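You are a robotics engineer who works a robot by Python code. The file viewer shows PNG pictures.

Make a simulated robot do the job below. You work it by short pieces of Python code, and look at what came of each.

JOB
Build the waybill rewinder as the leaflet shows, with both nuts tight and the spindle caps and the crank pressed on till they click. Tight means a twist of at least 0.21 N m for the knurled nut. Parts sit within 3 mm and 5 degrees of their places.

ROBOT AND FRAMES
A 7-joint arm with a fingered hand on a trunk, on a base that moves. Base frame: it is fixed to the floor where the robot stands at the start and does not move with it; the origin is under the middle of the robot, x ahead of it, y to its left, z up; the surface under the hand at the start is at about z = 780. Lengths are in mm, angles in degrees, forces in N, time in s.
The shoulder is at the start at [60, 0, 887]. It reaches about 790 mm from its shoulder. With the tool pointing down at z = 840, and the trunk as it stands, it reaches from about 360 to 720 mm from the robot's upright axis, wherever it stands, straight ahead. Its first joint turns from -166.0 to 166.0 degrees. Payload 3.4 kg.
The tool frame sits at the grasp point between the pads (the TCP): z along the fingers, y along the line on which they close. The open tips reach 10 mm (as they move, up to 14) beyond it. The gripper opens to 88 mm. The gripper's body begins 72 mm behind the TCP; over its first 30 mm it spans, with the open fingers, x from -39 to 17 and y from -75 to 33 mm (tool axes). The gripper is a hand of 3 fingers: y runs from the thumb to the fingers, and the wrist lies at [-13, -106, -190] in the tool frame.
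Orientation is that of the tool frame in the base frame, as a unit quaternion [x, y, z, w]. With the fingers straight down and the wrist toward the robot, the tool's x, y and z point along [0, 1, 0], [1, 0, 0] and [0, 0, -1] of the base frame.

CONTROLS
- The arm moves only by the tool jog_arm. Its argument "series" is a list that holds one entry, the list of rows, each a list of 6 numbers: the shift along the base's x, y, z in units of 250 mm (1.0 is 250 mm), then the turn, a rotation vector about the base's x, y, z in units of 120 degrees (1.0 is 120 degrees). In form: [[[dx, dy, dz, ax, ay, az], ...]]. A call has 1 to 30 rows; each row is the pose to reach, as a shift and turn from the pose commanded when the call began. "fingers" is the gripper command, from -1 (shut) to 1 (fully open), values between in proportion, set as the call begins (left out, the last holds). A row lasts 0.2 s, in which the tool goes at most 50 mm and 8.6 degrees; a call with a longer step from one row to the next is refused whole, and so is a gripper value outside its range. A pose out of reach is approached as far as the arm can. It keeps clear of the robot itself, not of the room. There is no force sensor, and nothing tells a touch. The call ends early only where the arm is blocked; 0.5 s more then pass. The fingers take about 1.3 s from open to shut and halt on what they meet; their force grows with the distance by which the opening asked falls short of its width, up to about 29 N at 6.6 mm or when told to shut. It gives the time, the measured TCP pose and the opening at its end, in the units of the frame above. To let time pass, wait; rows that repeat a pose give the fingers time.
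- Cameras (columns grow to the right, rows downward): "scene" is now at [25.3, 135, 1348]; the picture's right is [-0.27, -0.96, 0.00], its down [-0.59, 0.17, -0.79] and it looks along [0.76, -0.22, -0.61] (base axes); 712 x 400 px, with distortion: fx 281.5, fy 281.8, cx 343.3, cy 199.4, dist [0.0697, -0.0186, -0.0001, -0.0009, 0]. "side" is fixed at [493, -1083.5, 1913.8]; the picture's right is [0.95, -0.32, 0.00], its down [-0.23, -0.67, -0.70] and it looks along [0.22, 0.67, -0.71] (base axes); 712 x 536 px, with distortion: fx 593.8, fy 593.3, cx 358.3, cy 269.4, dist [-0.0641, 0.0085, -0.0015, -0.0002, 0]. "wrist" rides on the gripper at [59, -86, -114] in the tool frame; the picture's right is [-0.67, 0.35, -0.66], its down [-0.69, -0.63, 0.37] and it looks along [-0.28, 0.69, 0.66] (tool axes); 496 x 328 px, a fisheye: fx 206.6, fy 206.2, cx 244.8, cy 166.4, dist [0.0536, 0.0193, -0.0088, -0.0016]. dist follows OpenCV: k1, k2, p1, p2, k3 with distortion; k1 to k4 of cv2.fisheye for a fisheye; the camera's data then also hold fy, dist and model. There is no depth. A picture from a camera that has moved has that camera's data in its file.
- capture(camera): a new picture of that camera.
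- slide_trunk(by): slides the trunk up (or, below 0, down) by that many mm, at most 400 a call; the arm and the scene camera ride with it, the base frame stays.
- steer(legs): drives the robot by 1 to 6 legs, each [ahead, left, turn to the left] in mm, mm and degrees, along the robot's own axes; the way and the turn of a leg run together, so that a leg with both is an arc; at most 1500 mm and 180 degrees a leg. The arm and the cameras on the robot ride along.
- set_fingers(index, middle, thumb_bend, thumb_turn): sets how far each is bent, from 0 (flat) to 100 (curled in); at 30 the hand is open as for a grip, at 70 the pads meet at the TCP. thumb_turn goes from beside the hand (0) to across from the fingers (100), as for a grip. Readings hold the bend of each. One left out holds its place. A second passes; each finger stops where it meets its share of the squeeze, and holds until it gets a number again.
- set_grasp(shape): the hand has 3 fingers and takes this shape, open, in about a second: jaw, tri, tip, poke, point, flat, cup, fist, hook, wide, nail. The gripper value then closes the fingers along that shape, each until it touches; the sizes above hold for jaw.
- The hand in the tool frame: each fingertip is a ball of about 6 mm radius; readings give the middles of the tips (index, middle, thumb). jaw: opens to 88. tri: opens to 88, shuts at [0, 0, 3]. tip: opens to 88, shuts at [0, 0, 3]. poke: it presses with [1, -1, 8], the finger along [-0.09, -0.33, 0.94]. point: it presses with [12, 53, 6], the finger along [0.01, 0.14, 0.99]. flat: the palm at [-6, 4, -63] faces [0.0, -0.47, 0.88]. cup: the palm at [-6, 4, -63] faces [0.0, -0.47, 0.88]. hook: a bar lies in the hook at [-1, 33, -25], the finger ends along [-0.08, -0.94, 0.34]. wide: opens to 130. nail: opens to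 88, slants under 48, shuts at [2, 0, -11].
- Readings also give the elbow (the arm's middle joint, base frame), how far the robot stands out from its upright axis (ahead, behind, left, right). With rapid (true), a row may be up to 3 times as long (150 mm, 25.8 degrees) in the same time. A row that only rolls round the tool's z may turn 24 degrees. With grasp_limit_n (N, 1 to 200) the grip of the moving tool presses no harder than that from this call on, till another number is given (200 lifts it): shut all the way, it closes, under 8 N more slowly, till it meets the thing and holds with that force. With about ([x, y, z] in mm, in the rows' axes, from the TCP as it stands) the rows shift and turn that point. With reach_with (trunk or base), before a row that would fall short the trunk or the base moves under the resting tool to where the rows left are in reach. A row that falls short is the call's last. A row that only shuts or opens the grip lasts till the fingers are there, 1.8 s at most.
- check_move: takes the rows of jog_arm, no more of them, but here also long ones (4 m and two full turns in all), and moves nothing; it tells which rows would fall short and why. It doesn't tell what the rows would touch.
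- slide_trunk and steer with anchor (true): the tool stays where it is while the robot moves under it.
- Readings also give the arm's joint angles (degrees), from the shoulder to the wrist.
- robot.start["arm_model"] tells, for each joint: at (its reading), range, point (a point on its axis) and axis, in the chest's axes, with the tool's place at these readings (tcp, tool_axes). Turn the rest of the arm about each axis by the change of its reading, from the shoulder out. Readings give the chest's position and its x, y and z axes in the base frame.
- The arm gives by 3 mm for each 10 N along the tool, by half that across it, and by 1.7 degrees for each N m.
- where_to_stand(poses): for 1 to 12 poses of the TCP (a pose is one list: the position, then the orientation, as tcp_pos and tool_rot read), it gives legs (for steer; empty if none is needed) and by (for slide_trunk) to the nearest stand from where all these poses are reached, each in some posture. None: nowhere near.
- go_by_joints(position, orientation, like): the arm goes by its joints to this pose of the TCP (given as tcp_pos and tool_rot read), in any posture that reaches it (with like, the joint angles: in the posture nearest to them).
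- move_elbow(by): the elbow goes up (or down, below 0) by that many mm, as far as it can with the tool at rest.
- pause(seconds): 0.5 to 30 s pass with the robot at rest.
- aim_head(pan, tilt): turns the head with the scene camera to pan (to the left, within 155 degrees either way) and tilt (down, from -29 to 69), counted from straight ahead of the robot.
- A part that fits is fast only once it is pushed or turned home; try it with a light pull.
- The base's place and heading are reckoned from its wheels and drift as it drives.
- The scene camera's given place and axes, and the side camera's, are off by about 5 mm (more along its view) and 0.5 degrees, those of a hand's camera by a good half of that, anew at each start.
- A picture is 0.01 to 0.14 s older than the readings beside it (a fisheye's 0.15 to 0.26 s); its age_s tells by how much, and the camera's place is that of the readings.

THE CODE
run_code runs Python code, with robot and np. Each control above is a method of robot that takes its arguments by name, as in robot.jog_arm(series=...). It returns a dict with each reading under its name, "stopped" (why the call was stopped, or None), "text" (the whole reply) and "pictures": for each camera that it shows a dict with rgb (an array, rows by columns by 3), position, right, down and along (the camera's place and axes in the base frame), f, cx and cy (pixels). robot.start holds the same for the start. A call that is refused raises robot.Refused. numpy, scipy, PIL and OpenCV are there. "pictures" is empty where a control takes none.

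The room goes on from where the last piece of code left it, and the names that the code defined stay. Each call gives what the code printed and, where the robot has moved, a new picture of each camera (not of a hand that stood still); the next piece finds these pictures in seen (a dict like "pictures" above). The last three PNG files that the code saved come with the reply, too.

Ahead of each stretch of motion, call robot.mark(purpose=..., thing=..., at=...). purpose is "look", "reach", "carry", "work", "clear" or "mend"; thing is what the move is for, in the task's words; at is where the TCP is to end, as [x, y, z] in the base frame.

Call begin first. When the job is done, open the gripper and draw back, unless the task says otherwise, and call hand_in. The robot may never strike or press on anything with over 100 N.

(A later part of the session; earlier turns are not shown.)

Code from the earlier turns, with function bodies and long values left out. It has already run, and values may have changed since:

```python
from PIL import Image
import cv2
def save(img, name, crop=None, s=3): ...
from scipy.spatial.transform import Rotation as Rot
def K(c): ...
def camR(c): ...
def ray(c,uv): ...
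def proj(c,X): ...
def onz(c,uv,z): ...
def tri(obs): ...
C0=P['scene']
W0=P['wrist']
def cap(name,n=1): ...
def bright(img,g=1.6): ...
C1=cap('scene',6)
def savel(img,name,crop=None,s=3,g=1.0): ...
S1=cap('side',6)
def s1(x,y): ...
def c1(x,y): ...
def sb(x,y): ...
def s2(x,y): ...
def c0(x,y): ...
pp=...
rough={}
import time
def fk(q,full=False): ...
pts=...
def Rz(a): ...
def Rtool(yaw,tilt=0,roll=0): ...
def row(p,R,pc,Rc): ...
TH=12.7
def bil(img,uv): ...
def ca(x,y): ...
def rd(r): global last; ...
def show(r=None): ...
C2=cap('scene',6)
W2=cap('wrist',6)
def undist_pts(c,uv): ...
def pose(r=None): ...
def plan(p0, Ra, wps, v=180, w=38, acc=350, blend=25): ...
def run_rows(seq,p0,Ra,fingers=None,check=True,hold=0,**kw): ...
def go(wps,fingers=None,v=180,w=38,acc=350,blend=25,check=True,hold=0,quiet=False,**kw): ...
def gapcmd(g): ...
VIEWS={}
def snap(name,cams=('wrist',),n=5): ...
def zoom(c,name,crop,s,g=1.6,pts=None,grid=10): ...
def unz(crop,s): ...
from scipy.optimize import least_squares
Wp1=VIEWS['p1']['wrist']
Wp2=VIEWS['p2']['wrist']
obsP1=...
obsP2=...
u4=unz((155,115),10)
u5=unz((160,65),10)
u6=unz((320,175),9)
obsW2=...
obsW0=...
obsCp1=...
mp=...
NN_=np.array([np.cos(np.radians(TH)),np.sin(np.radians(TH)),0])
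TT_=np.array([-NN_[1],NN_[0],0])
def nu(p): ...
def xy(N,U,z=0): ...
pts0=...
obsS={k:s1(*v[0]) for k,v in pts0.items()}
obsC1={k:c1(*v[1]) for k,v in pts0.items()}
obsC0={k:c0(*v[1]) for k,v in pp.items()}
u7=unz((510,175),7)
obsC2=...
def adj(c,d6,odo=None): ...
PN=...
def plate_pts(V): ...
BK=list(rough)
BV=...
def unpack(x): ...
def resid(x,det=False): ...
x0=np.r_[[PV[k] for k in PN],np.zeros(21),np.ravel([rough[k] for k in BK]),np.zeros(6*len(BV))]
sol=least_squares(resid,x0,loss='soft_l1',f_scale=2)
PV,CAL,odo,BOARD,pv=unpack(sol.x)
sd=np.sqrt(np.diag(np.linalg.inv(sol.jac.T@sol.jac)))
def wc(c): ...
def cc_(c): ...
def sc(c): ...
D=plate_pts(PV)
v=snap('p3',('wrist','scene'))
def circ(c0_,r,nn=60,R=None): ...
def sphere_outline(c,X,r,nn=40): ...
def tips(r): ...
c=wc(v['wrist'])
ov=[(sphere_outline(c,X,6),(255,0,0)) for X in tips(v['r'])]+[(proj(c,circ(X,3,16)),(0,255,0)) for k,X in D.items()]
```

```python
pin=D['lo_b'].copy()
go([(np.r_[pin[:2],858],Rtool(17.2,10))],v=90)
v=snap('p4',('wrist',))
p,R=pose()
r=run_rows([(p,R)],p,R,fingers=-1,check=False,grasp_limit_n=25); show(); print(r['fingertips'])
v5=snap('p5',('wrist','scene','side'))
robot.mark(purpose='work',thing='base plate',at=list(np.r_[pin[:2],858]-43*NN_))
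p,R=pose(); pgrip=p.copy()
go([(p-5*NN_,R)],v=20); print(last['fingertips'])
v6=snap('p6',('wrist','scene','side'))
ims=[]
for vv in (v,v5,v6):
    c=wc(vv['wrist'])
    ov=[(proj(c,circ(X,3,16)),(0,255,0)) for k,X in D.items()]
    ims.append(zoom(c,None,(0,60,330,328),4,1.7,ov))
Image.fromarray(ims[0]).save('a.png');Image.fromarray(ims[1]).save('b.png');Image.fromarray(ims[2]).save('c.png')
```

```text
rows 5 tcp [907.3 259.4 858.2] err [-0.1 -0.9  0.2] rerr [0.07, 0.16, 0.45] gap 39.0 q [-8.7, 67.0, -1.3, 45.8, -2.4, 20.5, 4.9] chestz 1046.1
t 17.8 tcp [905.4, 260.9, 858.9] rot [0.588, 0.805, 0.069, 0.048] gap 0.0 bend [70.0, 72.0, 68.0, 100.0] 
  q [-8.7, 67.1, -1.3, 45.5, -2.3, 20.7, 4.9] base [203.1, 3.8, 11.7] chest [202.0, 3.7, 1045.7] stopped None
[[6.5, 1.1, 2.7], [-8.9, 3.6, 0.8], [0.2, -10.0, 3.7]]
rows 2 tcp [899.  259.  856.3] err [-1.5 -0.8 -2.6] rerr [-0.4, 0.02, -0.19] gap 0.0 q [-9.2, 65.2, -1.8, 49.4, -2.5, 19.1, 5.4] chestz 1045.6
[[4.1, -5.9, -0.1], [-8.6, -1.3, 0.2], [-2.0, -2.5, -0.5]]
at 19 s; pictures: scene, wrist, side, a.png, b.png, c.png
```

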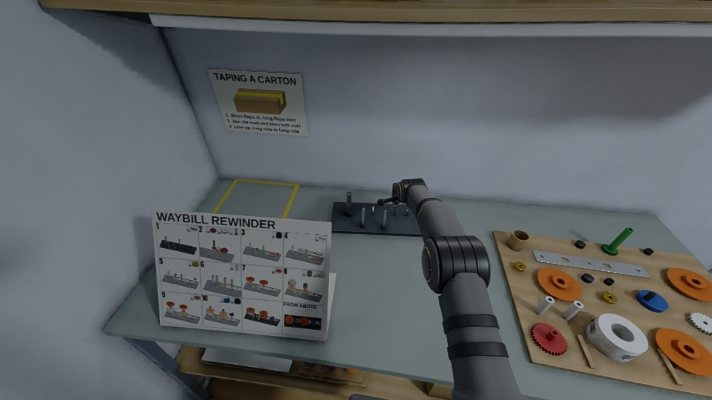

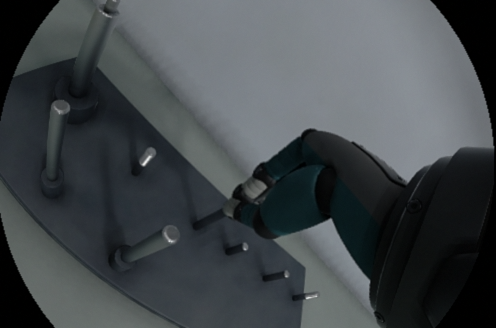

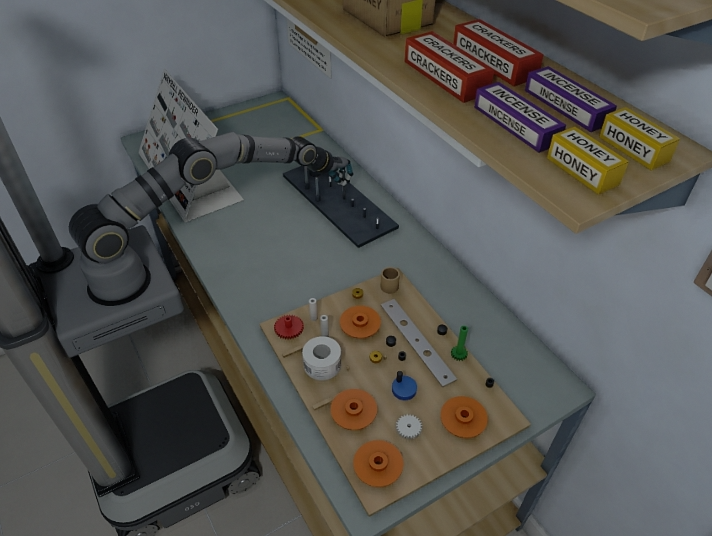

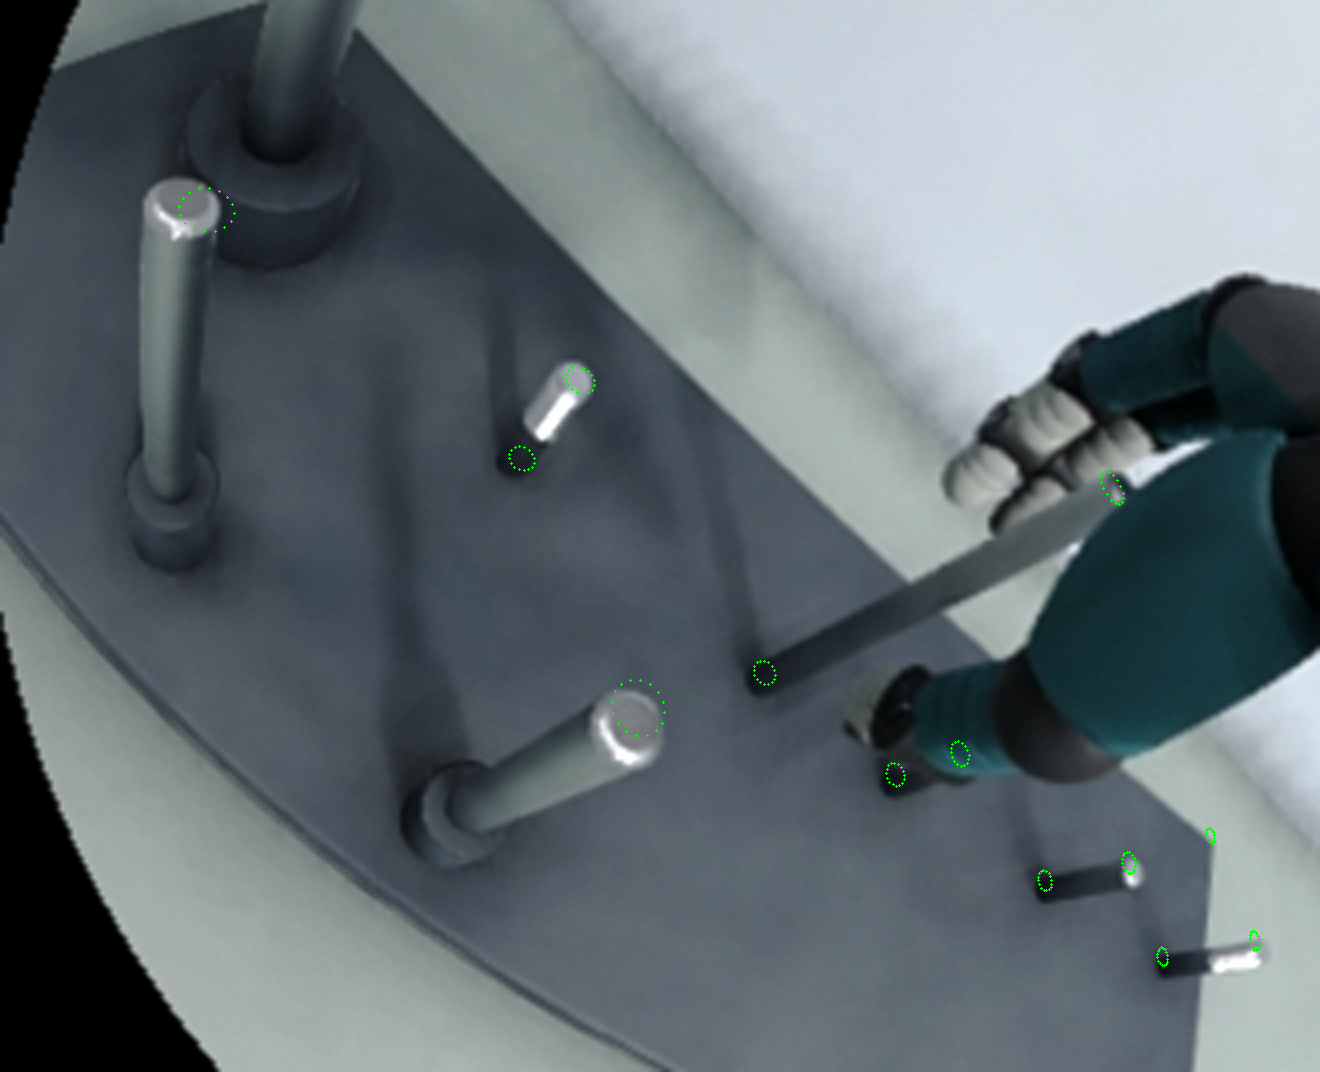

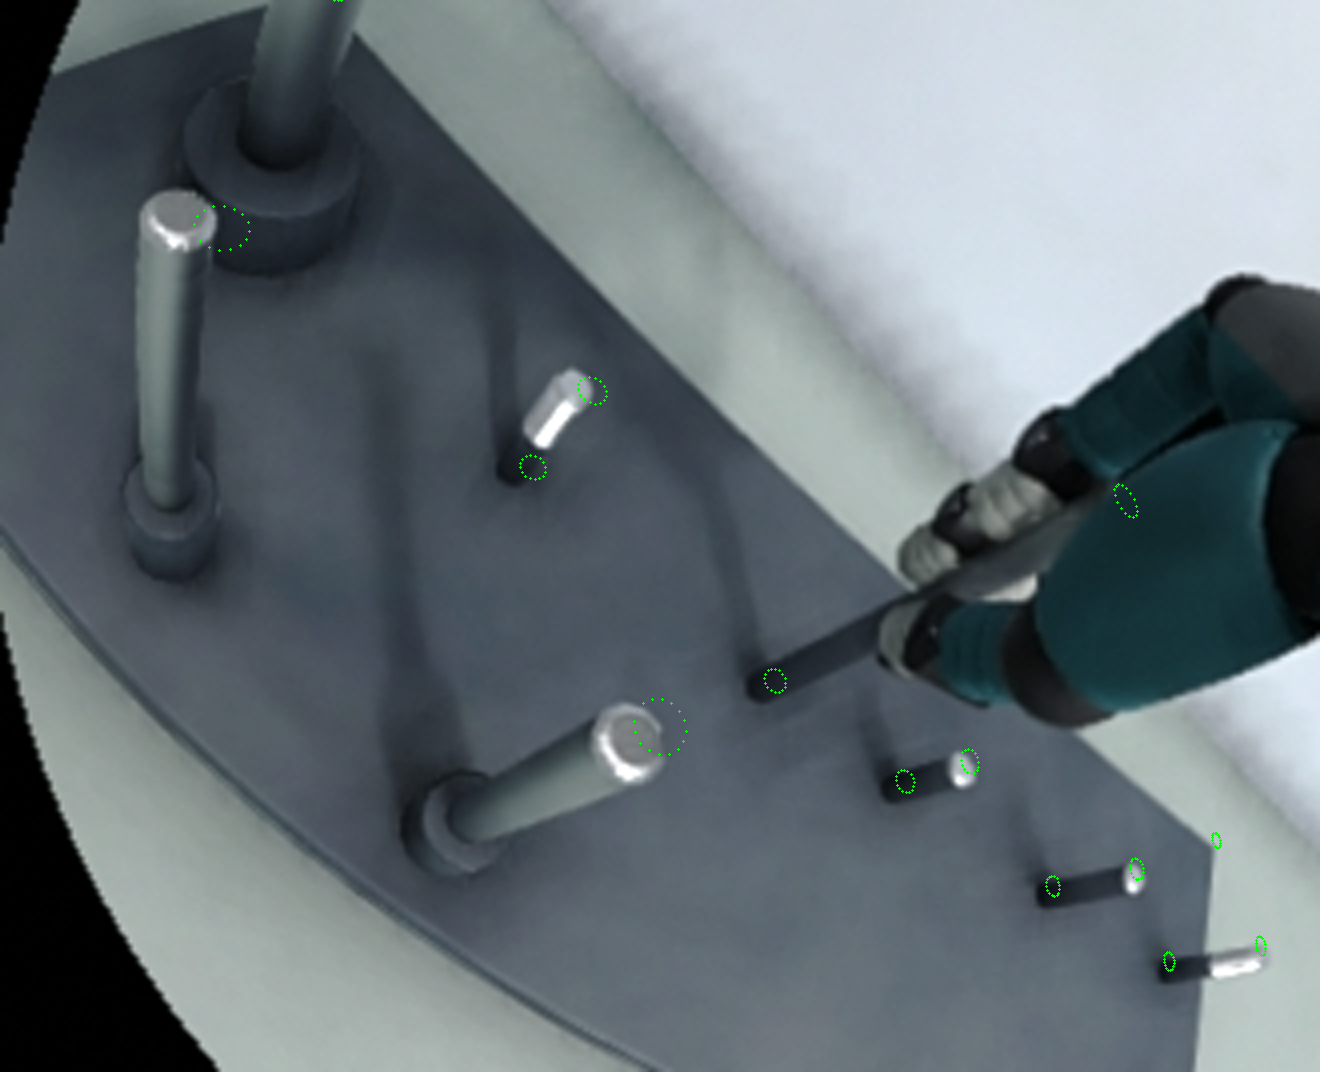

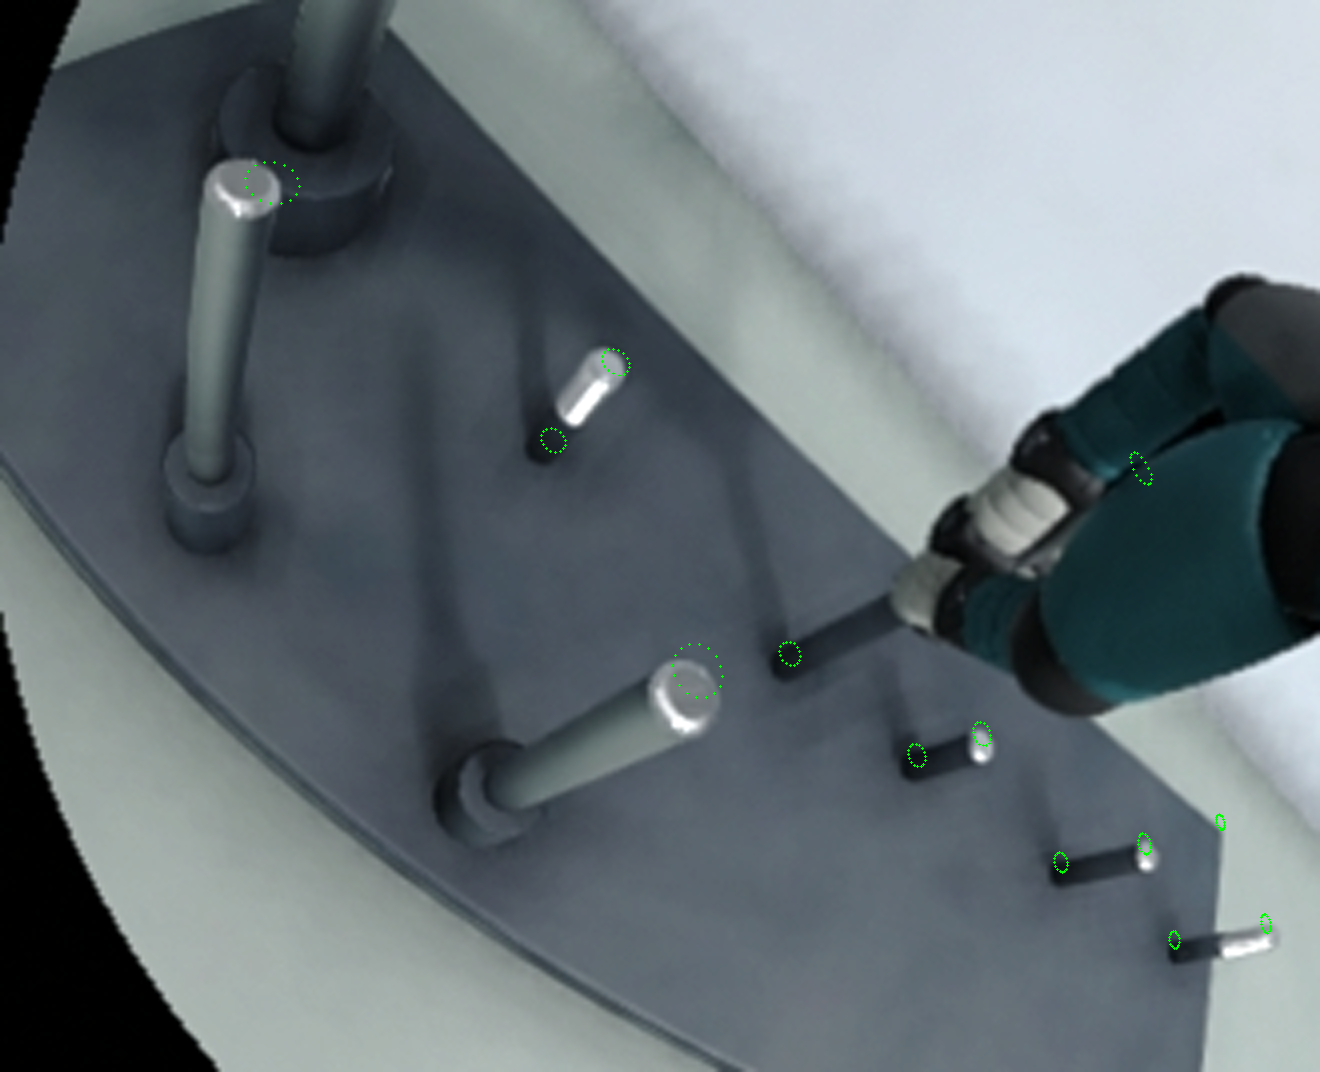

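```python
from scipy.ndimage import map_coordinates, gaussian_filter
EZ=np.array([0,0,1.])
def cyl(c,r,h,use='sTtb',ax=EZ,ch=0,solid=True,ns=None,name=''): return dict(k='cyl',c=np.array(c,float),r=r,h=h,use=use,ax=np.array(ax,float),ch=ch,solid=solid,ns=ns,name=name)
def line(A,B,ns=40,name=''): return dict(k='line',A=np.array(A,float),B=np.array(B,float),ns=ns,name=name)
def ring(c,r,ax=EZ,ns=24,use='Tt',name=''): return cyl(c,r,0,use,ax,0,False,ns,name)
def samples(prims,C):
    X=[];T=[];I=[]
    for i,p in enumerate(prims):
        if p['k']=='line':
            s=(np.arange(p['ns'])+.5)/p['ns']; X.append(p['A']+np.outer(s,p['B']-p['A'])); d=(p['B']-p['A']);T.append(np.tile(d/np.linalg.norm(d),(p['ns'],1)));I+=[i]*p['ns'];continue
        ax=p['ax'];d=C-p['c'];e1=d-(d@ax)*ax;L=np.linalg.norm(e1);e1=e1/L;e2=np.cross(ax,e1);r=p['r'];h=p['h'];ch=p['ch']
        a0=np.arccos(min(r/L,1)); m=p['ns'] or 10
        for u in p['use']:
            if u=='s':
                s=(np.arange(m)+1)/(m+1)*(h-ch)
                for sg in(1,-1):
                    X.append(p['c']+r*(np.cos(a0)*e1+sg*np.sin(a0)*e2)+np.outer(s,ax));T.append(np.tile(ax,(m,1)));I+=[i]*m
            else:
                s=(np.arange(m)+.5)/m
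                a=(a0+s*(2*np.pi-2*a0)) if u=='T' else (-a0+s*2*a0)
                rr=r-(ch*0.6 if u=='T' else 0); hh={'T':h-ch*0.4,'t':h-ch,'b':0}[u]
                X.append(p['c']+hh*ax+rr*(np.outer(np.cos(a),e1)+np.outer(np.sin(a),e2)));T.append(-np.outer(np.sin(a),e1)+np.outer(np.cos(a),e2));I+=[i]*m
    return np.vstack(X),np.vstack(T),np.array(I)
def occluded(X,I,prims,C,grow=1.0):
    occ=np.zeros(len(X),bool)
    for i,p in enumerate(prims):
        if p['k']!='cyl' or not p['solid']: continue
        ax=p['ax'];o=X-p['c'];d=C-X;d=d/np.linalg.norm(d,axis=1)[:,None]
        oz=o@ax;dz=d@ax;op=o-np.outer(oz,ax);dp=d-np.outer(dz,ax)
        a=(dp**2).sum(1);b=(op*dp).sum(1);cq=(op**2).sum(1)-(p['r']+grow)**2;disc=b*b-a*cq
        sq=np.sqrt(np.maximum(disc,0));t0=(-b-sq)/a;t1=(-b+sq)/a
        za=(0-oz)/dz;zb=(p['h']-oz)/dz
        lo=np.maximum(np.maximum(t0,np.minimum(za,zb)),0.3);hi=np.minimum(t1,np.maximum(za,zb))
        occ|=(disc>0)&(hi>lo)&(I!=i)
    return occ
def handmask(c,r):
    m=np.zeros((328,496),np.uint8)
    cv2.fillPoly(m,[np.int32([(268,140),(308,124),(360,136),(410,172),(450,143),(496,140),(496,328),(364,328),(362,276),(334,240),(328,226),(300,238),(268,258),(250,245),(254,212),(274,186),(262,160)])],1)
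    uv=proj(c,tips(r))
    for k,b,w in((0,(285,152),22),(1,(295,165),22),(2,(268,235),26)):
        cv2.line(m,tuple(np.int32(uv[k]+.5)),b,1,w)
    yy,xx=np.mgrid[:328,:496]; m[np.hypot(xx-246,yy-166)>241]=1
    return m
def find_edges(c,uv,nrm,rng,sig=0.6):
    if '_g' not in c: c['_g']=gaussian_filter(c['rgb'].astype(float),(sig,sig,0))
    s=np.arange(-rng-.5,rng+.51,0.25); tg=np.c_[-nrm[:,1],nrm[:,0]]
    prof=0
    for o in(-.7,0,.7):
        P_=uv[:,None]+s[None,:,None]*nrm[:,None]+o*tg[:,None]
        prof=prof+np.stack([map_coordinates(c['_g'][...,k],[P_[...,1],P_[...,0]],order=1,mode='nearest') for k in range(3)],-1)/3
    g=np.linalg.norm(prof[:,4:]-prof[:,:-4],axis=2)/np.sqrt(3); ss=s[2:-2]
    gi=g[:,1:-1]; pk=(gi>=g[:,:-2])&(gi>=g[:,2:])
    sc_=np.where(pk,gi*np.exp(-.5*(ss[1:-1]/(rng*.8))**2),-1); j=sc_.argmax(1)+1; ar=np.arange(len(uv))
    a,b,d=g[ar,j-1],g[ar,j],g[ar,j+1]; off=ss[j]+.25*np.clip(.5*(a-d)/np.minimum(a-2*b+d,-1e-9),-1,1)
    return off,np.where(sc_.max(1)>0,b,0)
def measure(c,prims,mask,rng,gmin=2.5):
    X,T,I=samples(prims,c['position']); uv=proj(c,X); tg=proj(c,X+.3*T)-uv; tg/=np.linalg.norm(tg,axis=1)[:,None]+1e-12; nrm=np.c_[tg[:,1],-tg[:,0]]
    Hh,Ww=c['rgb'].shape[:2]; ok=(uv[:,0]>3)&(uv[:,0]<Ww-4)&(uv[:,1]>3)&(uv[:,1]<Hh-4)&(((X-c['position'])@c['along'])>5)
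    if mask is not None:
        ui=np.clip(np.round(uv).astype(int),0,[Ww-1,Hh-1]); ok&=mask[ui[:,1],ui[:,0]]==0
    ok&=~occluded(X,I,prims,c['position'])
    off,g=find_edges(c,np.where(ok[:,None],uv,10),nrm,rng); ok&=g>gmin
    return dict(ok=ok,pt=uv+off[:,None]*nrm,nrm=nrm,w=np.clip(g/10,0,1),I=I)
def eres(c,prims,m):
    X,T,I=samples(prims,c['position']); k=m['ok']
    return ((proj(c,X[k])-m['pt'][k])*m['nrm'][k]).sum(1)*m['w'][k]
def prep(c):
    if '_g' not in c: c['_g']=gaussian_filter(c['rgb'].astype(float),(.6,.6,0))
    return c
def overlay(c,prims,m=None):
    X,T,I=samples(prims,c['position']); k=~occluded(X,I,prims,c['position'],0)&(((X-c['position'])@c['along'])>5)
    ov=[(proj(c,X[k]),(255,0,0))]
    if m is not None: ov.append((m['pt'][m['ok']],(0,255,0)))
    return ov
def plate_prims(V):
    Q=Rz(V['yaw']).as_matrix(); o=np.array([V['x'],V['y'],V['z']]); f=lambda a,b,h:o+Q@np.array([b,a,h])
    L=[line(f(V['aL'],V['bB'],0),f(V['aR'],V['bB'],0),100,'back'),line(f(V['aL'],V['bF'],0),f(V['aL'],V['bB'],0),35,'left'),line(f(V['aR'],V['bF'],0),f(V['aR'],V['bB'],0),35,'right'),
       line(f(V['aL'],V['bF'],-V['th']),f(V['aR'],V['bF'],-V['th']),100,'front')]
    L+=[cyl(f(V['a_sup'],0,0),V['r_boss'],V['h_boss'],'tb',ns=12,name='boss'),cyl(f(V['a_sup'],0,V['h_boss']),V['r_sup'],V['h_sh']-V['h_boss'],'s',ns=16,name='sup'),cyl(f(V['a_sup'],0,V['h_sh']),V['r_p'],V['h_sup']-V['h_sh'],'T',ch=1,ns=6,name='suptip')]
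    for k in 'AB':
        L+=[cyl(f(V['a_r'+k],V['b_r'+k],0),V['r_rb'],V['h_rb'],'b',ns=6,name='rb'+k),cyl(f(V['a_r'+k],V['b_r'+k],V['h_rb']),V['r_r'],V['h_r']-V['h_rb'],'sT',ch=1,ns=12,name='r'+k)]
    L+=[cyl(f(0,0,0),V['r_p'],V['h_lo'],'sT',ch=1,ns=14,name='lo')]
    for k,h in(('sL','h_s'),('sR','h_s'),('id','h_id'),('re','h_re')):
        L+=[cyl(f(V['a_'+k],0,0),V['r_p'],V[h],'sTb',ch=1,ns=5,name=k)]
    return L
PV.update(th=8,r_boss=16,h_boss=18,r_sup=7.5,h_sh=94,r_p=3.8,r_rb=7,h_rb=18,r_r=4)
for k in('p1','p2','p3','p4','p5','p6','v2'):
    prep(VIEWS[k]['wrist']); VIEWS[k]['mask']=handmask(wc(VIEWS[k]['wrist']),VIEWS[k]['r'])
def fit_view(c0_,prims,mask,d0=np.zeros(6),rngs=(5,3,2,1.5),prior=np.array([3,3,3,.5,.5,.5])):
    d=np.array(d0,float)
    for rng in rngs:
        m=measure(adj(c0_,d),prims,mask,rng)
        d=least_squares(lambda x:np.r_[eres(adj(c0_,x),prims,m)/.3,x/prior],d,loss='cauchy',f_scale=rng/1.5).x
    return d,m
DV={}
for k in('p1','p2','p3','p4','p5','p6'):
    c=wc(VIEWS[k]['wrist']); d,m=fit_view(c,plate_prims(PV),VIEWS[k]['mask']); DV[k]=d
    print(k,np.round(d,2).tolist(),m['ok'].sum(),np.round(np.sqrt((eres(adj(c,d),plate_prims(PV),m)**2).mean()),2))
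    if k in('p3','p4','p2'): zoom(adj(c,d),k+'.png',(0,20,330,328),4,1.7,overlay(adj(c,d),plate_prims(PV),m))
```

```text
p1 [2.2, -6.34, 5.99, -0.53, -0.38, -0.51] 419 0.46
p2 [3.5, -4.19, 5.55, -0.7, -0.87, -0.41] 404 0.43
p3 [-4.69, 0.74, 4.67, 0.15, 0.47, -0.05] 362 0.44
p4 [-2.19, 0.19, 4.07, 0.26, 0.49, 0.03] 306 0.41
p5 [-0.78, 1.6, 2.52, 0.59, 0.78, 0.24] 258 0.43
p6 [-1.86, -0.46, 4.41, 0.3, 0.64, 0.2] 300 0.45
at 19 s; pictures: p2.png, p3.png, p4.png
```

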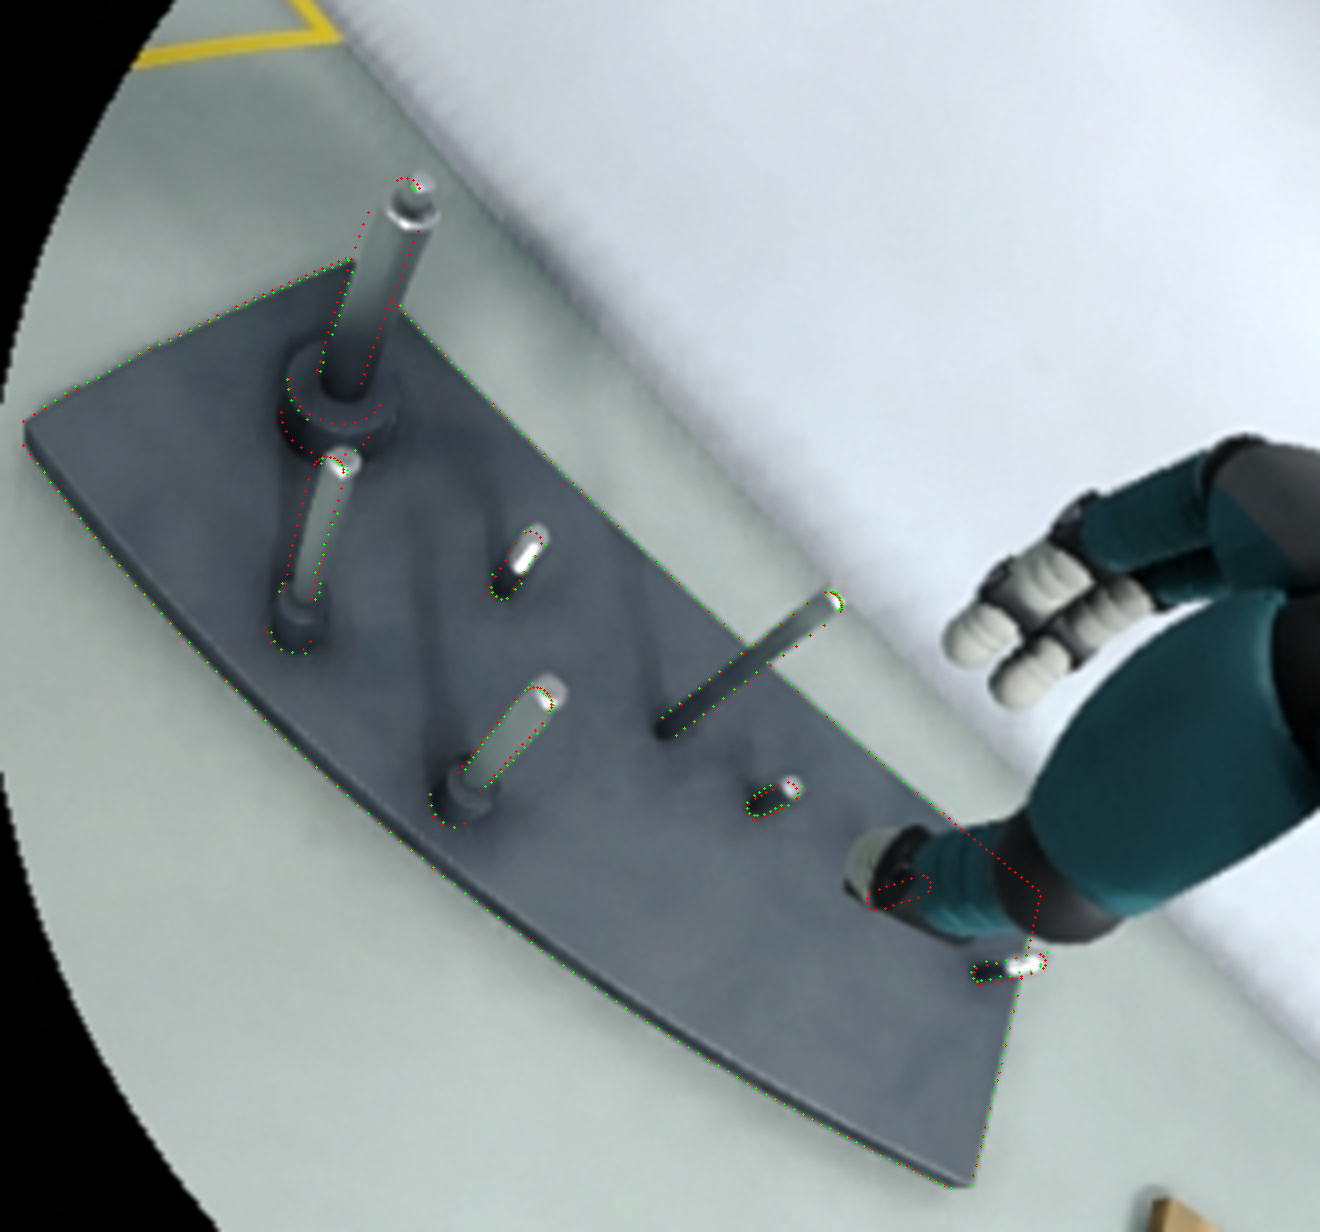

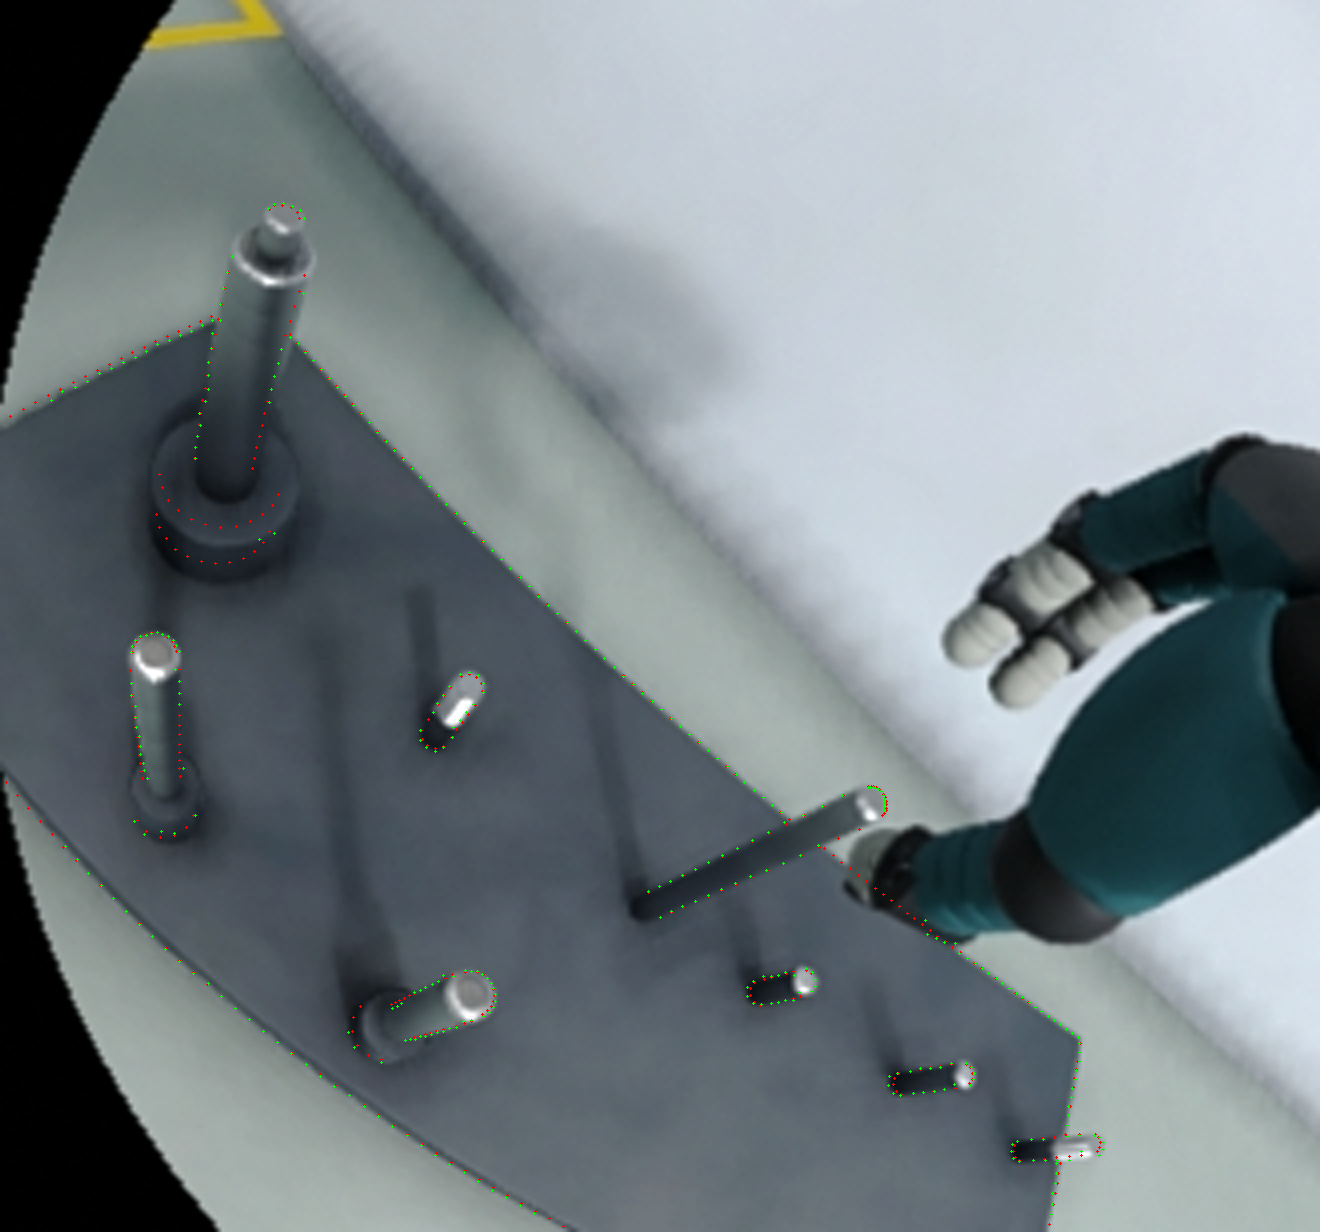

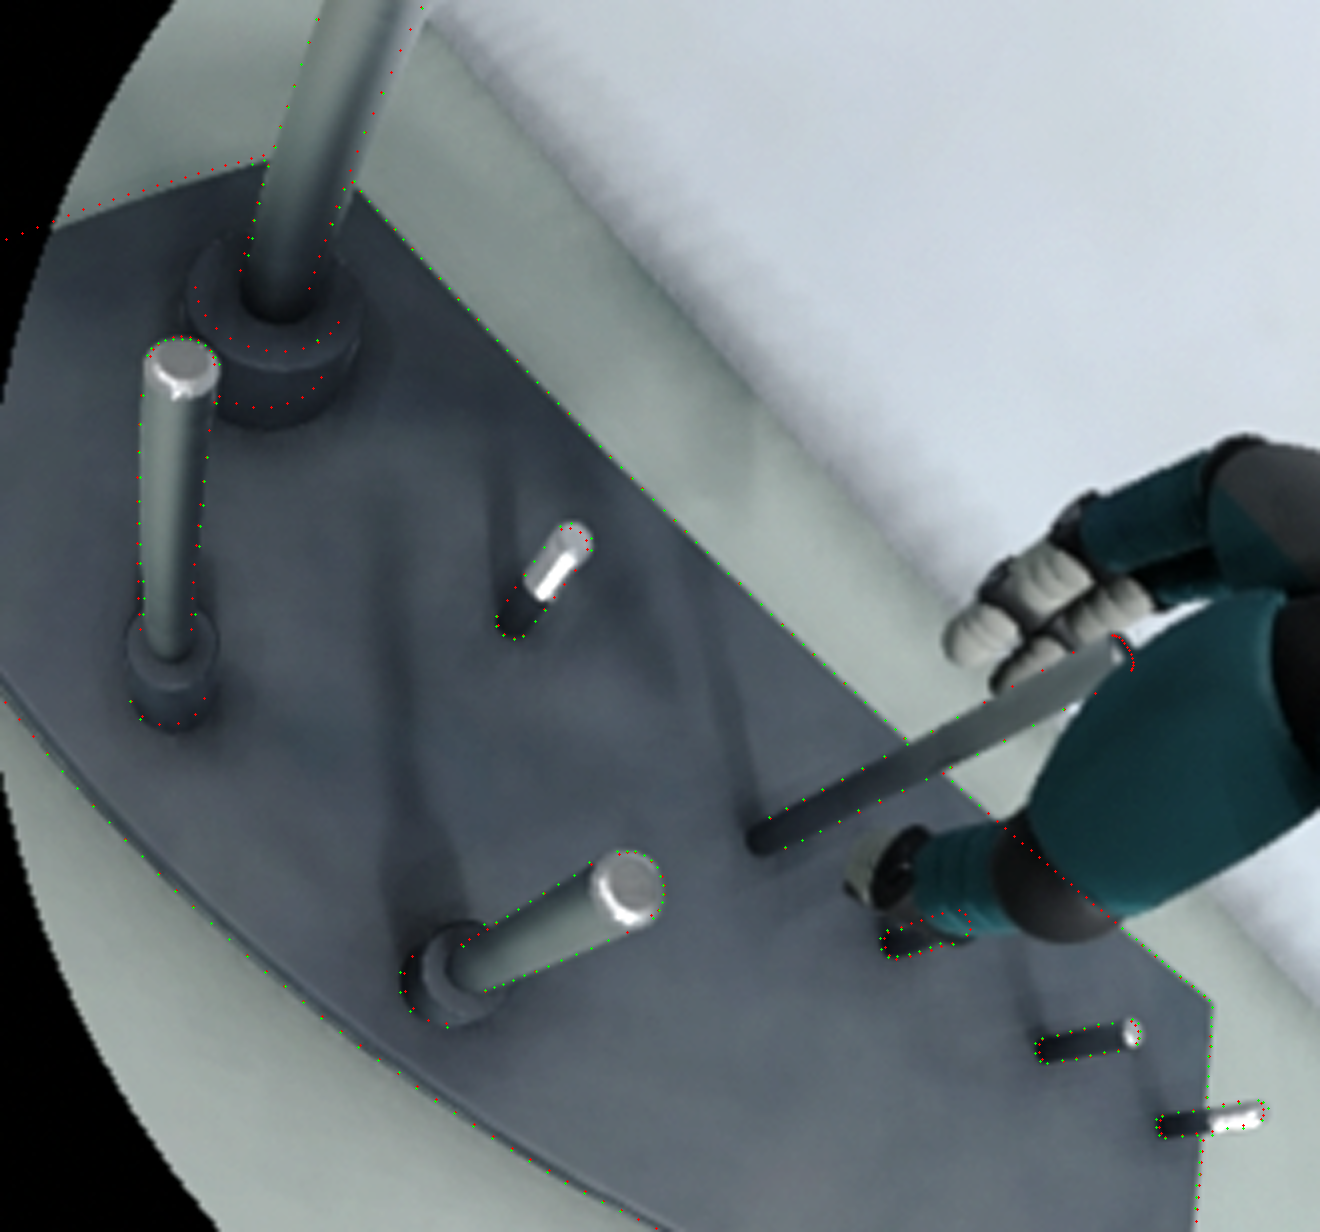

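```python
def adjT(c,r,d):
    # move camera by a tool-pose error d (world shift, world rotvec about TCP)
    p,R=pose(r); Q=Rot.from_rotvec(np.radians(d[3:])).as_matrix(); c=dict(c); M=camR(c)@Q.T
    c['position']=p+np.array(d[:3])+Q@(c['position']-p); c['right'],c['down'],c['along']=M; return c
PV.update(r_boss=19,r_rb=8,r_sup=7.8,r_p=3.9)
SH=PN+['th','r_boss','h_boss','r_sup','r_p','r_rb','r_r']
KS=['v2','p1','p2','p3','p4','p5','p6']
# initial: bring the single-view results into tool-error form
def cam2T(c,r,c2):
    return least_squares(lambda d:np.r_[adjT(c,r,d)['position']-c2['position'],200*(camR(adjT(c,r,d))-camR(c2)).ravel()],np.zeros(6)).x
DT={k:(cam2T(wc(VIEWS[k]['wrist']),VIEWS[k]['r'],adj(wc(VIEWS[k]['wrist']),DV[k])) if k in('p3','p4','p5','p6') else np.zeros(6)) for k in KS}
x=np.r_[[PV[k] for k in SH],CAL['w'],np.ravel([DT[k] for k in KS])]
def un2(x):
    V=dict(PV);V.update(zip(SH,x[:len(SH)]));return V,x[len(SH):len(SH)+6],x[len(SH)+6:].reshape(-1,6)
def cams2(x):
    V,cw,dt=un2(x); return [adjT(adj(VIEWS[k]['wrist'],cw),VIEWS[k]['r'],dt[i]) for i,k in enumerate(KS)]
xs0=x.copy()
t0=time.time()
for rng in (2.5,2,1.5,1.2):
    pr=plate_prims(un2(x)[0]); MS=[measure(c,pr,VIEWS[k]['mask'],rng) for c,k in zip(cams2(x),KS)]
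    def f(x):
        V,cw,dt=un2(x);pr=plate_prims(V)
        e=np.concatenate([eres(c,pr,m) for c,m in zip(cams2(x),MS)])/.25
        e=np.sign(e)*np.sqrt(np.log1p((e/1.5)**2))*1.5*.5
        return np.r_[e,cw/[2,2,2,.25,.25,.25],(dt/[.7,.7,.7,.15,.15,.15]).ravel(),(x[:len(SH)]-xs0[:len(SH)])/5]
    sol=least_squares(f,x,max_nfev=8); x=sol.x
    print(rng,sol.cost,time.time()-t0)
V2,cw,dt=un2(x); sd=np.sqrt(np.diag(np.linalg.inv(sol.jac.T@sol.jac)))
print({k:(round(float(V2[k]),2),round(float(s),2)) for k,s in zip(SH,sd)})
print(np.round(cw,2).tolist(),np.round(sd[len(SH):len(SH)+6],2).tolist())
for k,d,c,m in zip(KS,dt,cams2(x),MS):
    e=eres(c,plate_prims(V2),m); print(k,np.round(d,2).tolist(),m['ok'].sum(),round(1.48*np.median(np.abs(e)),2))
    if k in('p3','p4','p2'): zoom(c,k+'.png',(0,20,330,328),4,1.7,overlay(c,plate_prims(V2),m))
```

```text
2.5 309.76785572009373 16.37330961227417
2 228.90467330437292 33.65031361579895
1.5 197.24120751439258 46.74913549423218
1.2 168.00895158318818 61.018590688705444
{'x': (904.66, 1.84), 'y': (259.1, 1.9), 'yaw': (17.08, 0.14), 'z': (794.54, 1.97), 'a_sup': (159.52, 0.39), 'a_sL': (74.78, 0.21), 'a_id': (-43.93, 0.18), 'a_re': (-104.03, 0.32), 'a_sR': (-165.15, 0.5), 'a_rA': (109.5, 0.28), 'b_rA': (-62.01, 0.21), 'a_rB': (39.61, 0.15), 'b_rB': (-67.85, 0.22), 'h_sup': (102.39, 0.41), 'h_s': (37.24, 0.25), 'h_lo': (105.02, 0.43), 'h_id': (26.37, 0.29), 'h_re': (32.25, 0.27), 'h_r': (86.18, 0.37), 'aL': (218.24, 0.55), 'aR': (-188.27, 0.55), 'bF': (-84.98, 0.24), 'bB': (58.51, 0.2), 'th': (11.32, 0.39), 'r_boss': (19.82, 0.18), 'h_boss': (19.53, 0.35), 'r_sup': (8.34, 0.07), 'r_p': (3.79, 0.04), 'r_rb': (8.03, 0.15), 'r_r': (4.07, 0.03)}
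[-0.07, 0.03, -0.3, 0.14, 0.27, 0.03] [1.84, 1.84, 1.79, 0.11, 0.09, 0.1]
v2 [0.67, -0.43, 0.14, -0.07, -0.02, -0.2] 402 0.14
p1 [-0.95, 0.36, 0.67, -0.1, -0.08, 0.16] 443 0.13
p2 [-1.65, -0.41, 0.31, -0.06, 0.12, 0.03] 431 0.11
p3 [-0.1, 0.94, -2.57, -0.04, 0.01, -0.01] 378 0.16
p4 [-0.04, 0.38, 0.02, 0.01, 0.07, 0.06] 335 0.15
p5 [1.41, -1.45, 0.75, 0.07, -0.16, -0.05] 326 0.15
p6 [0.71, 0.65, 0.67, 0.17, -0.05, -0.0] 333 0.13
at 19 s; pictures: p2.png, p3.png, p4.png
```

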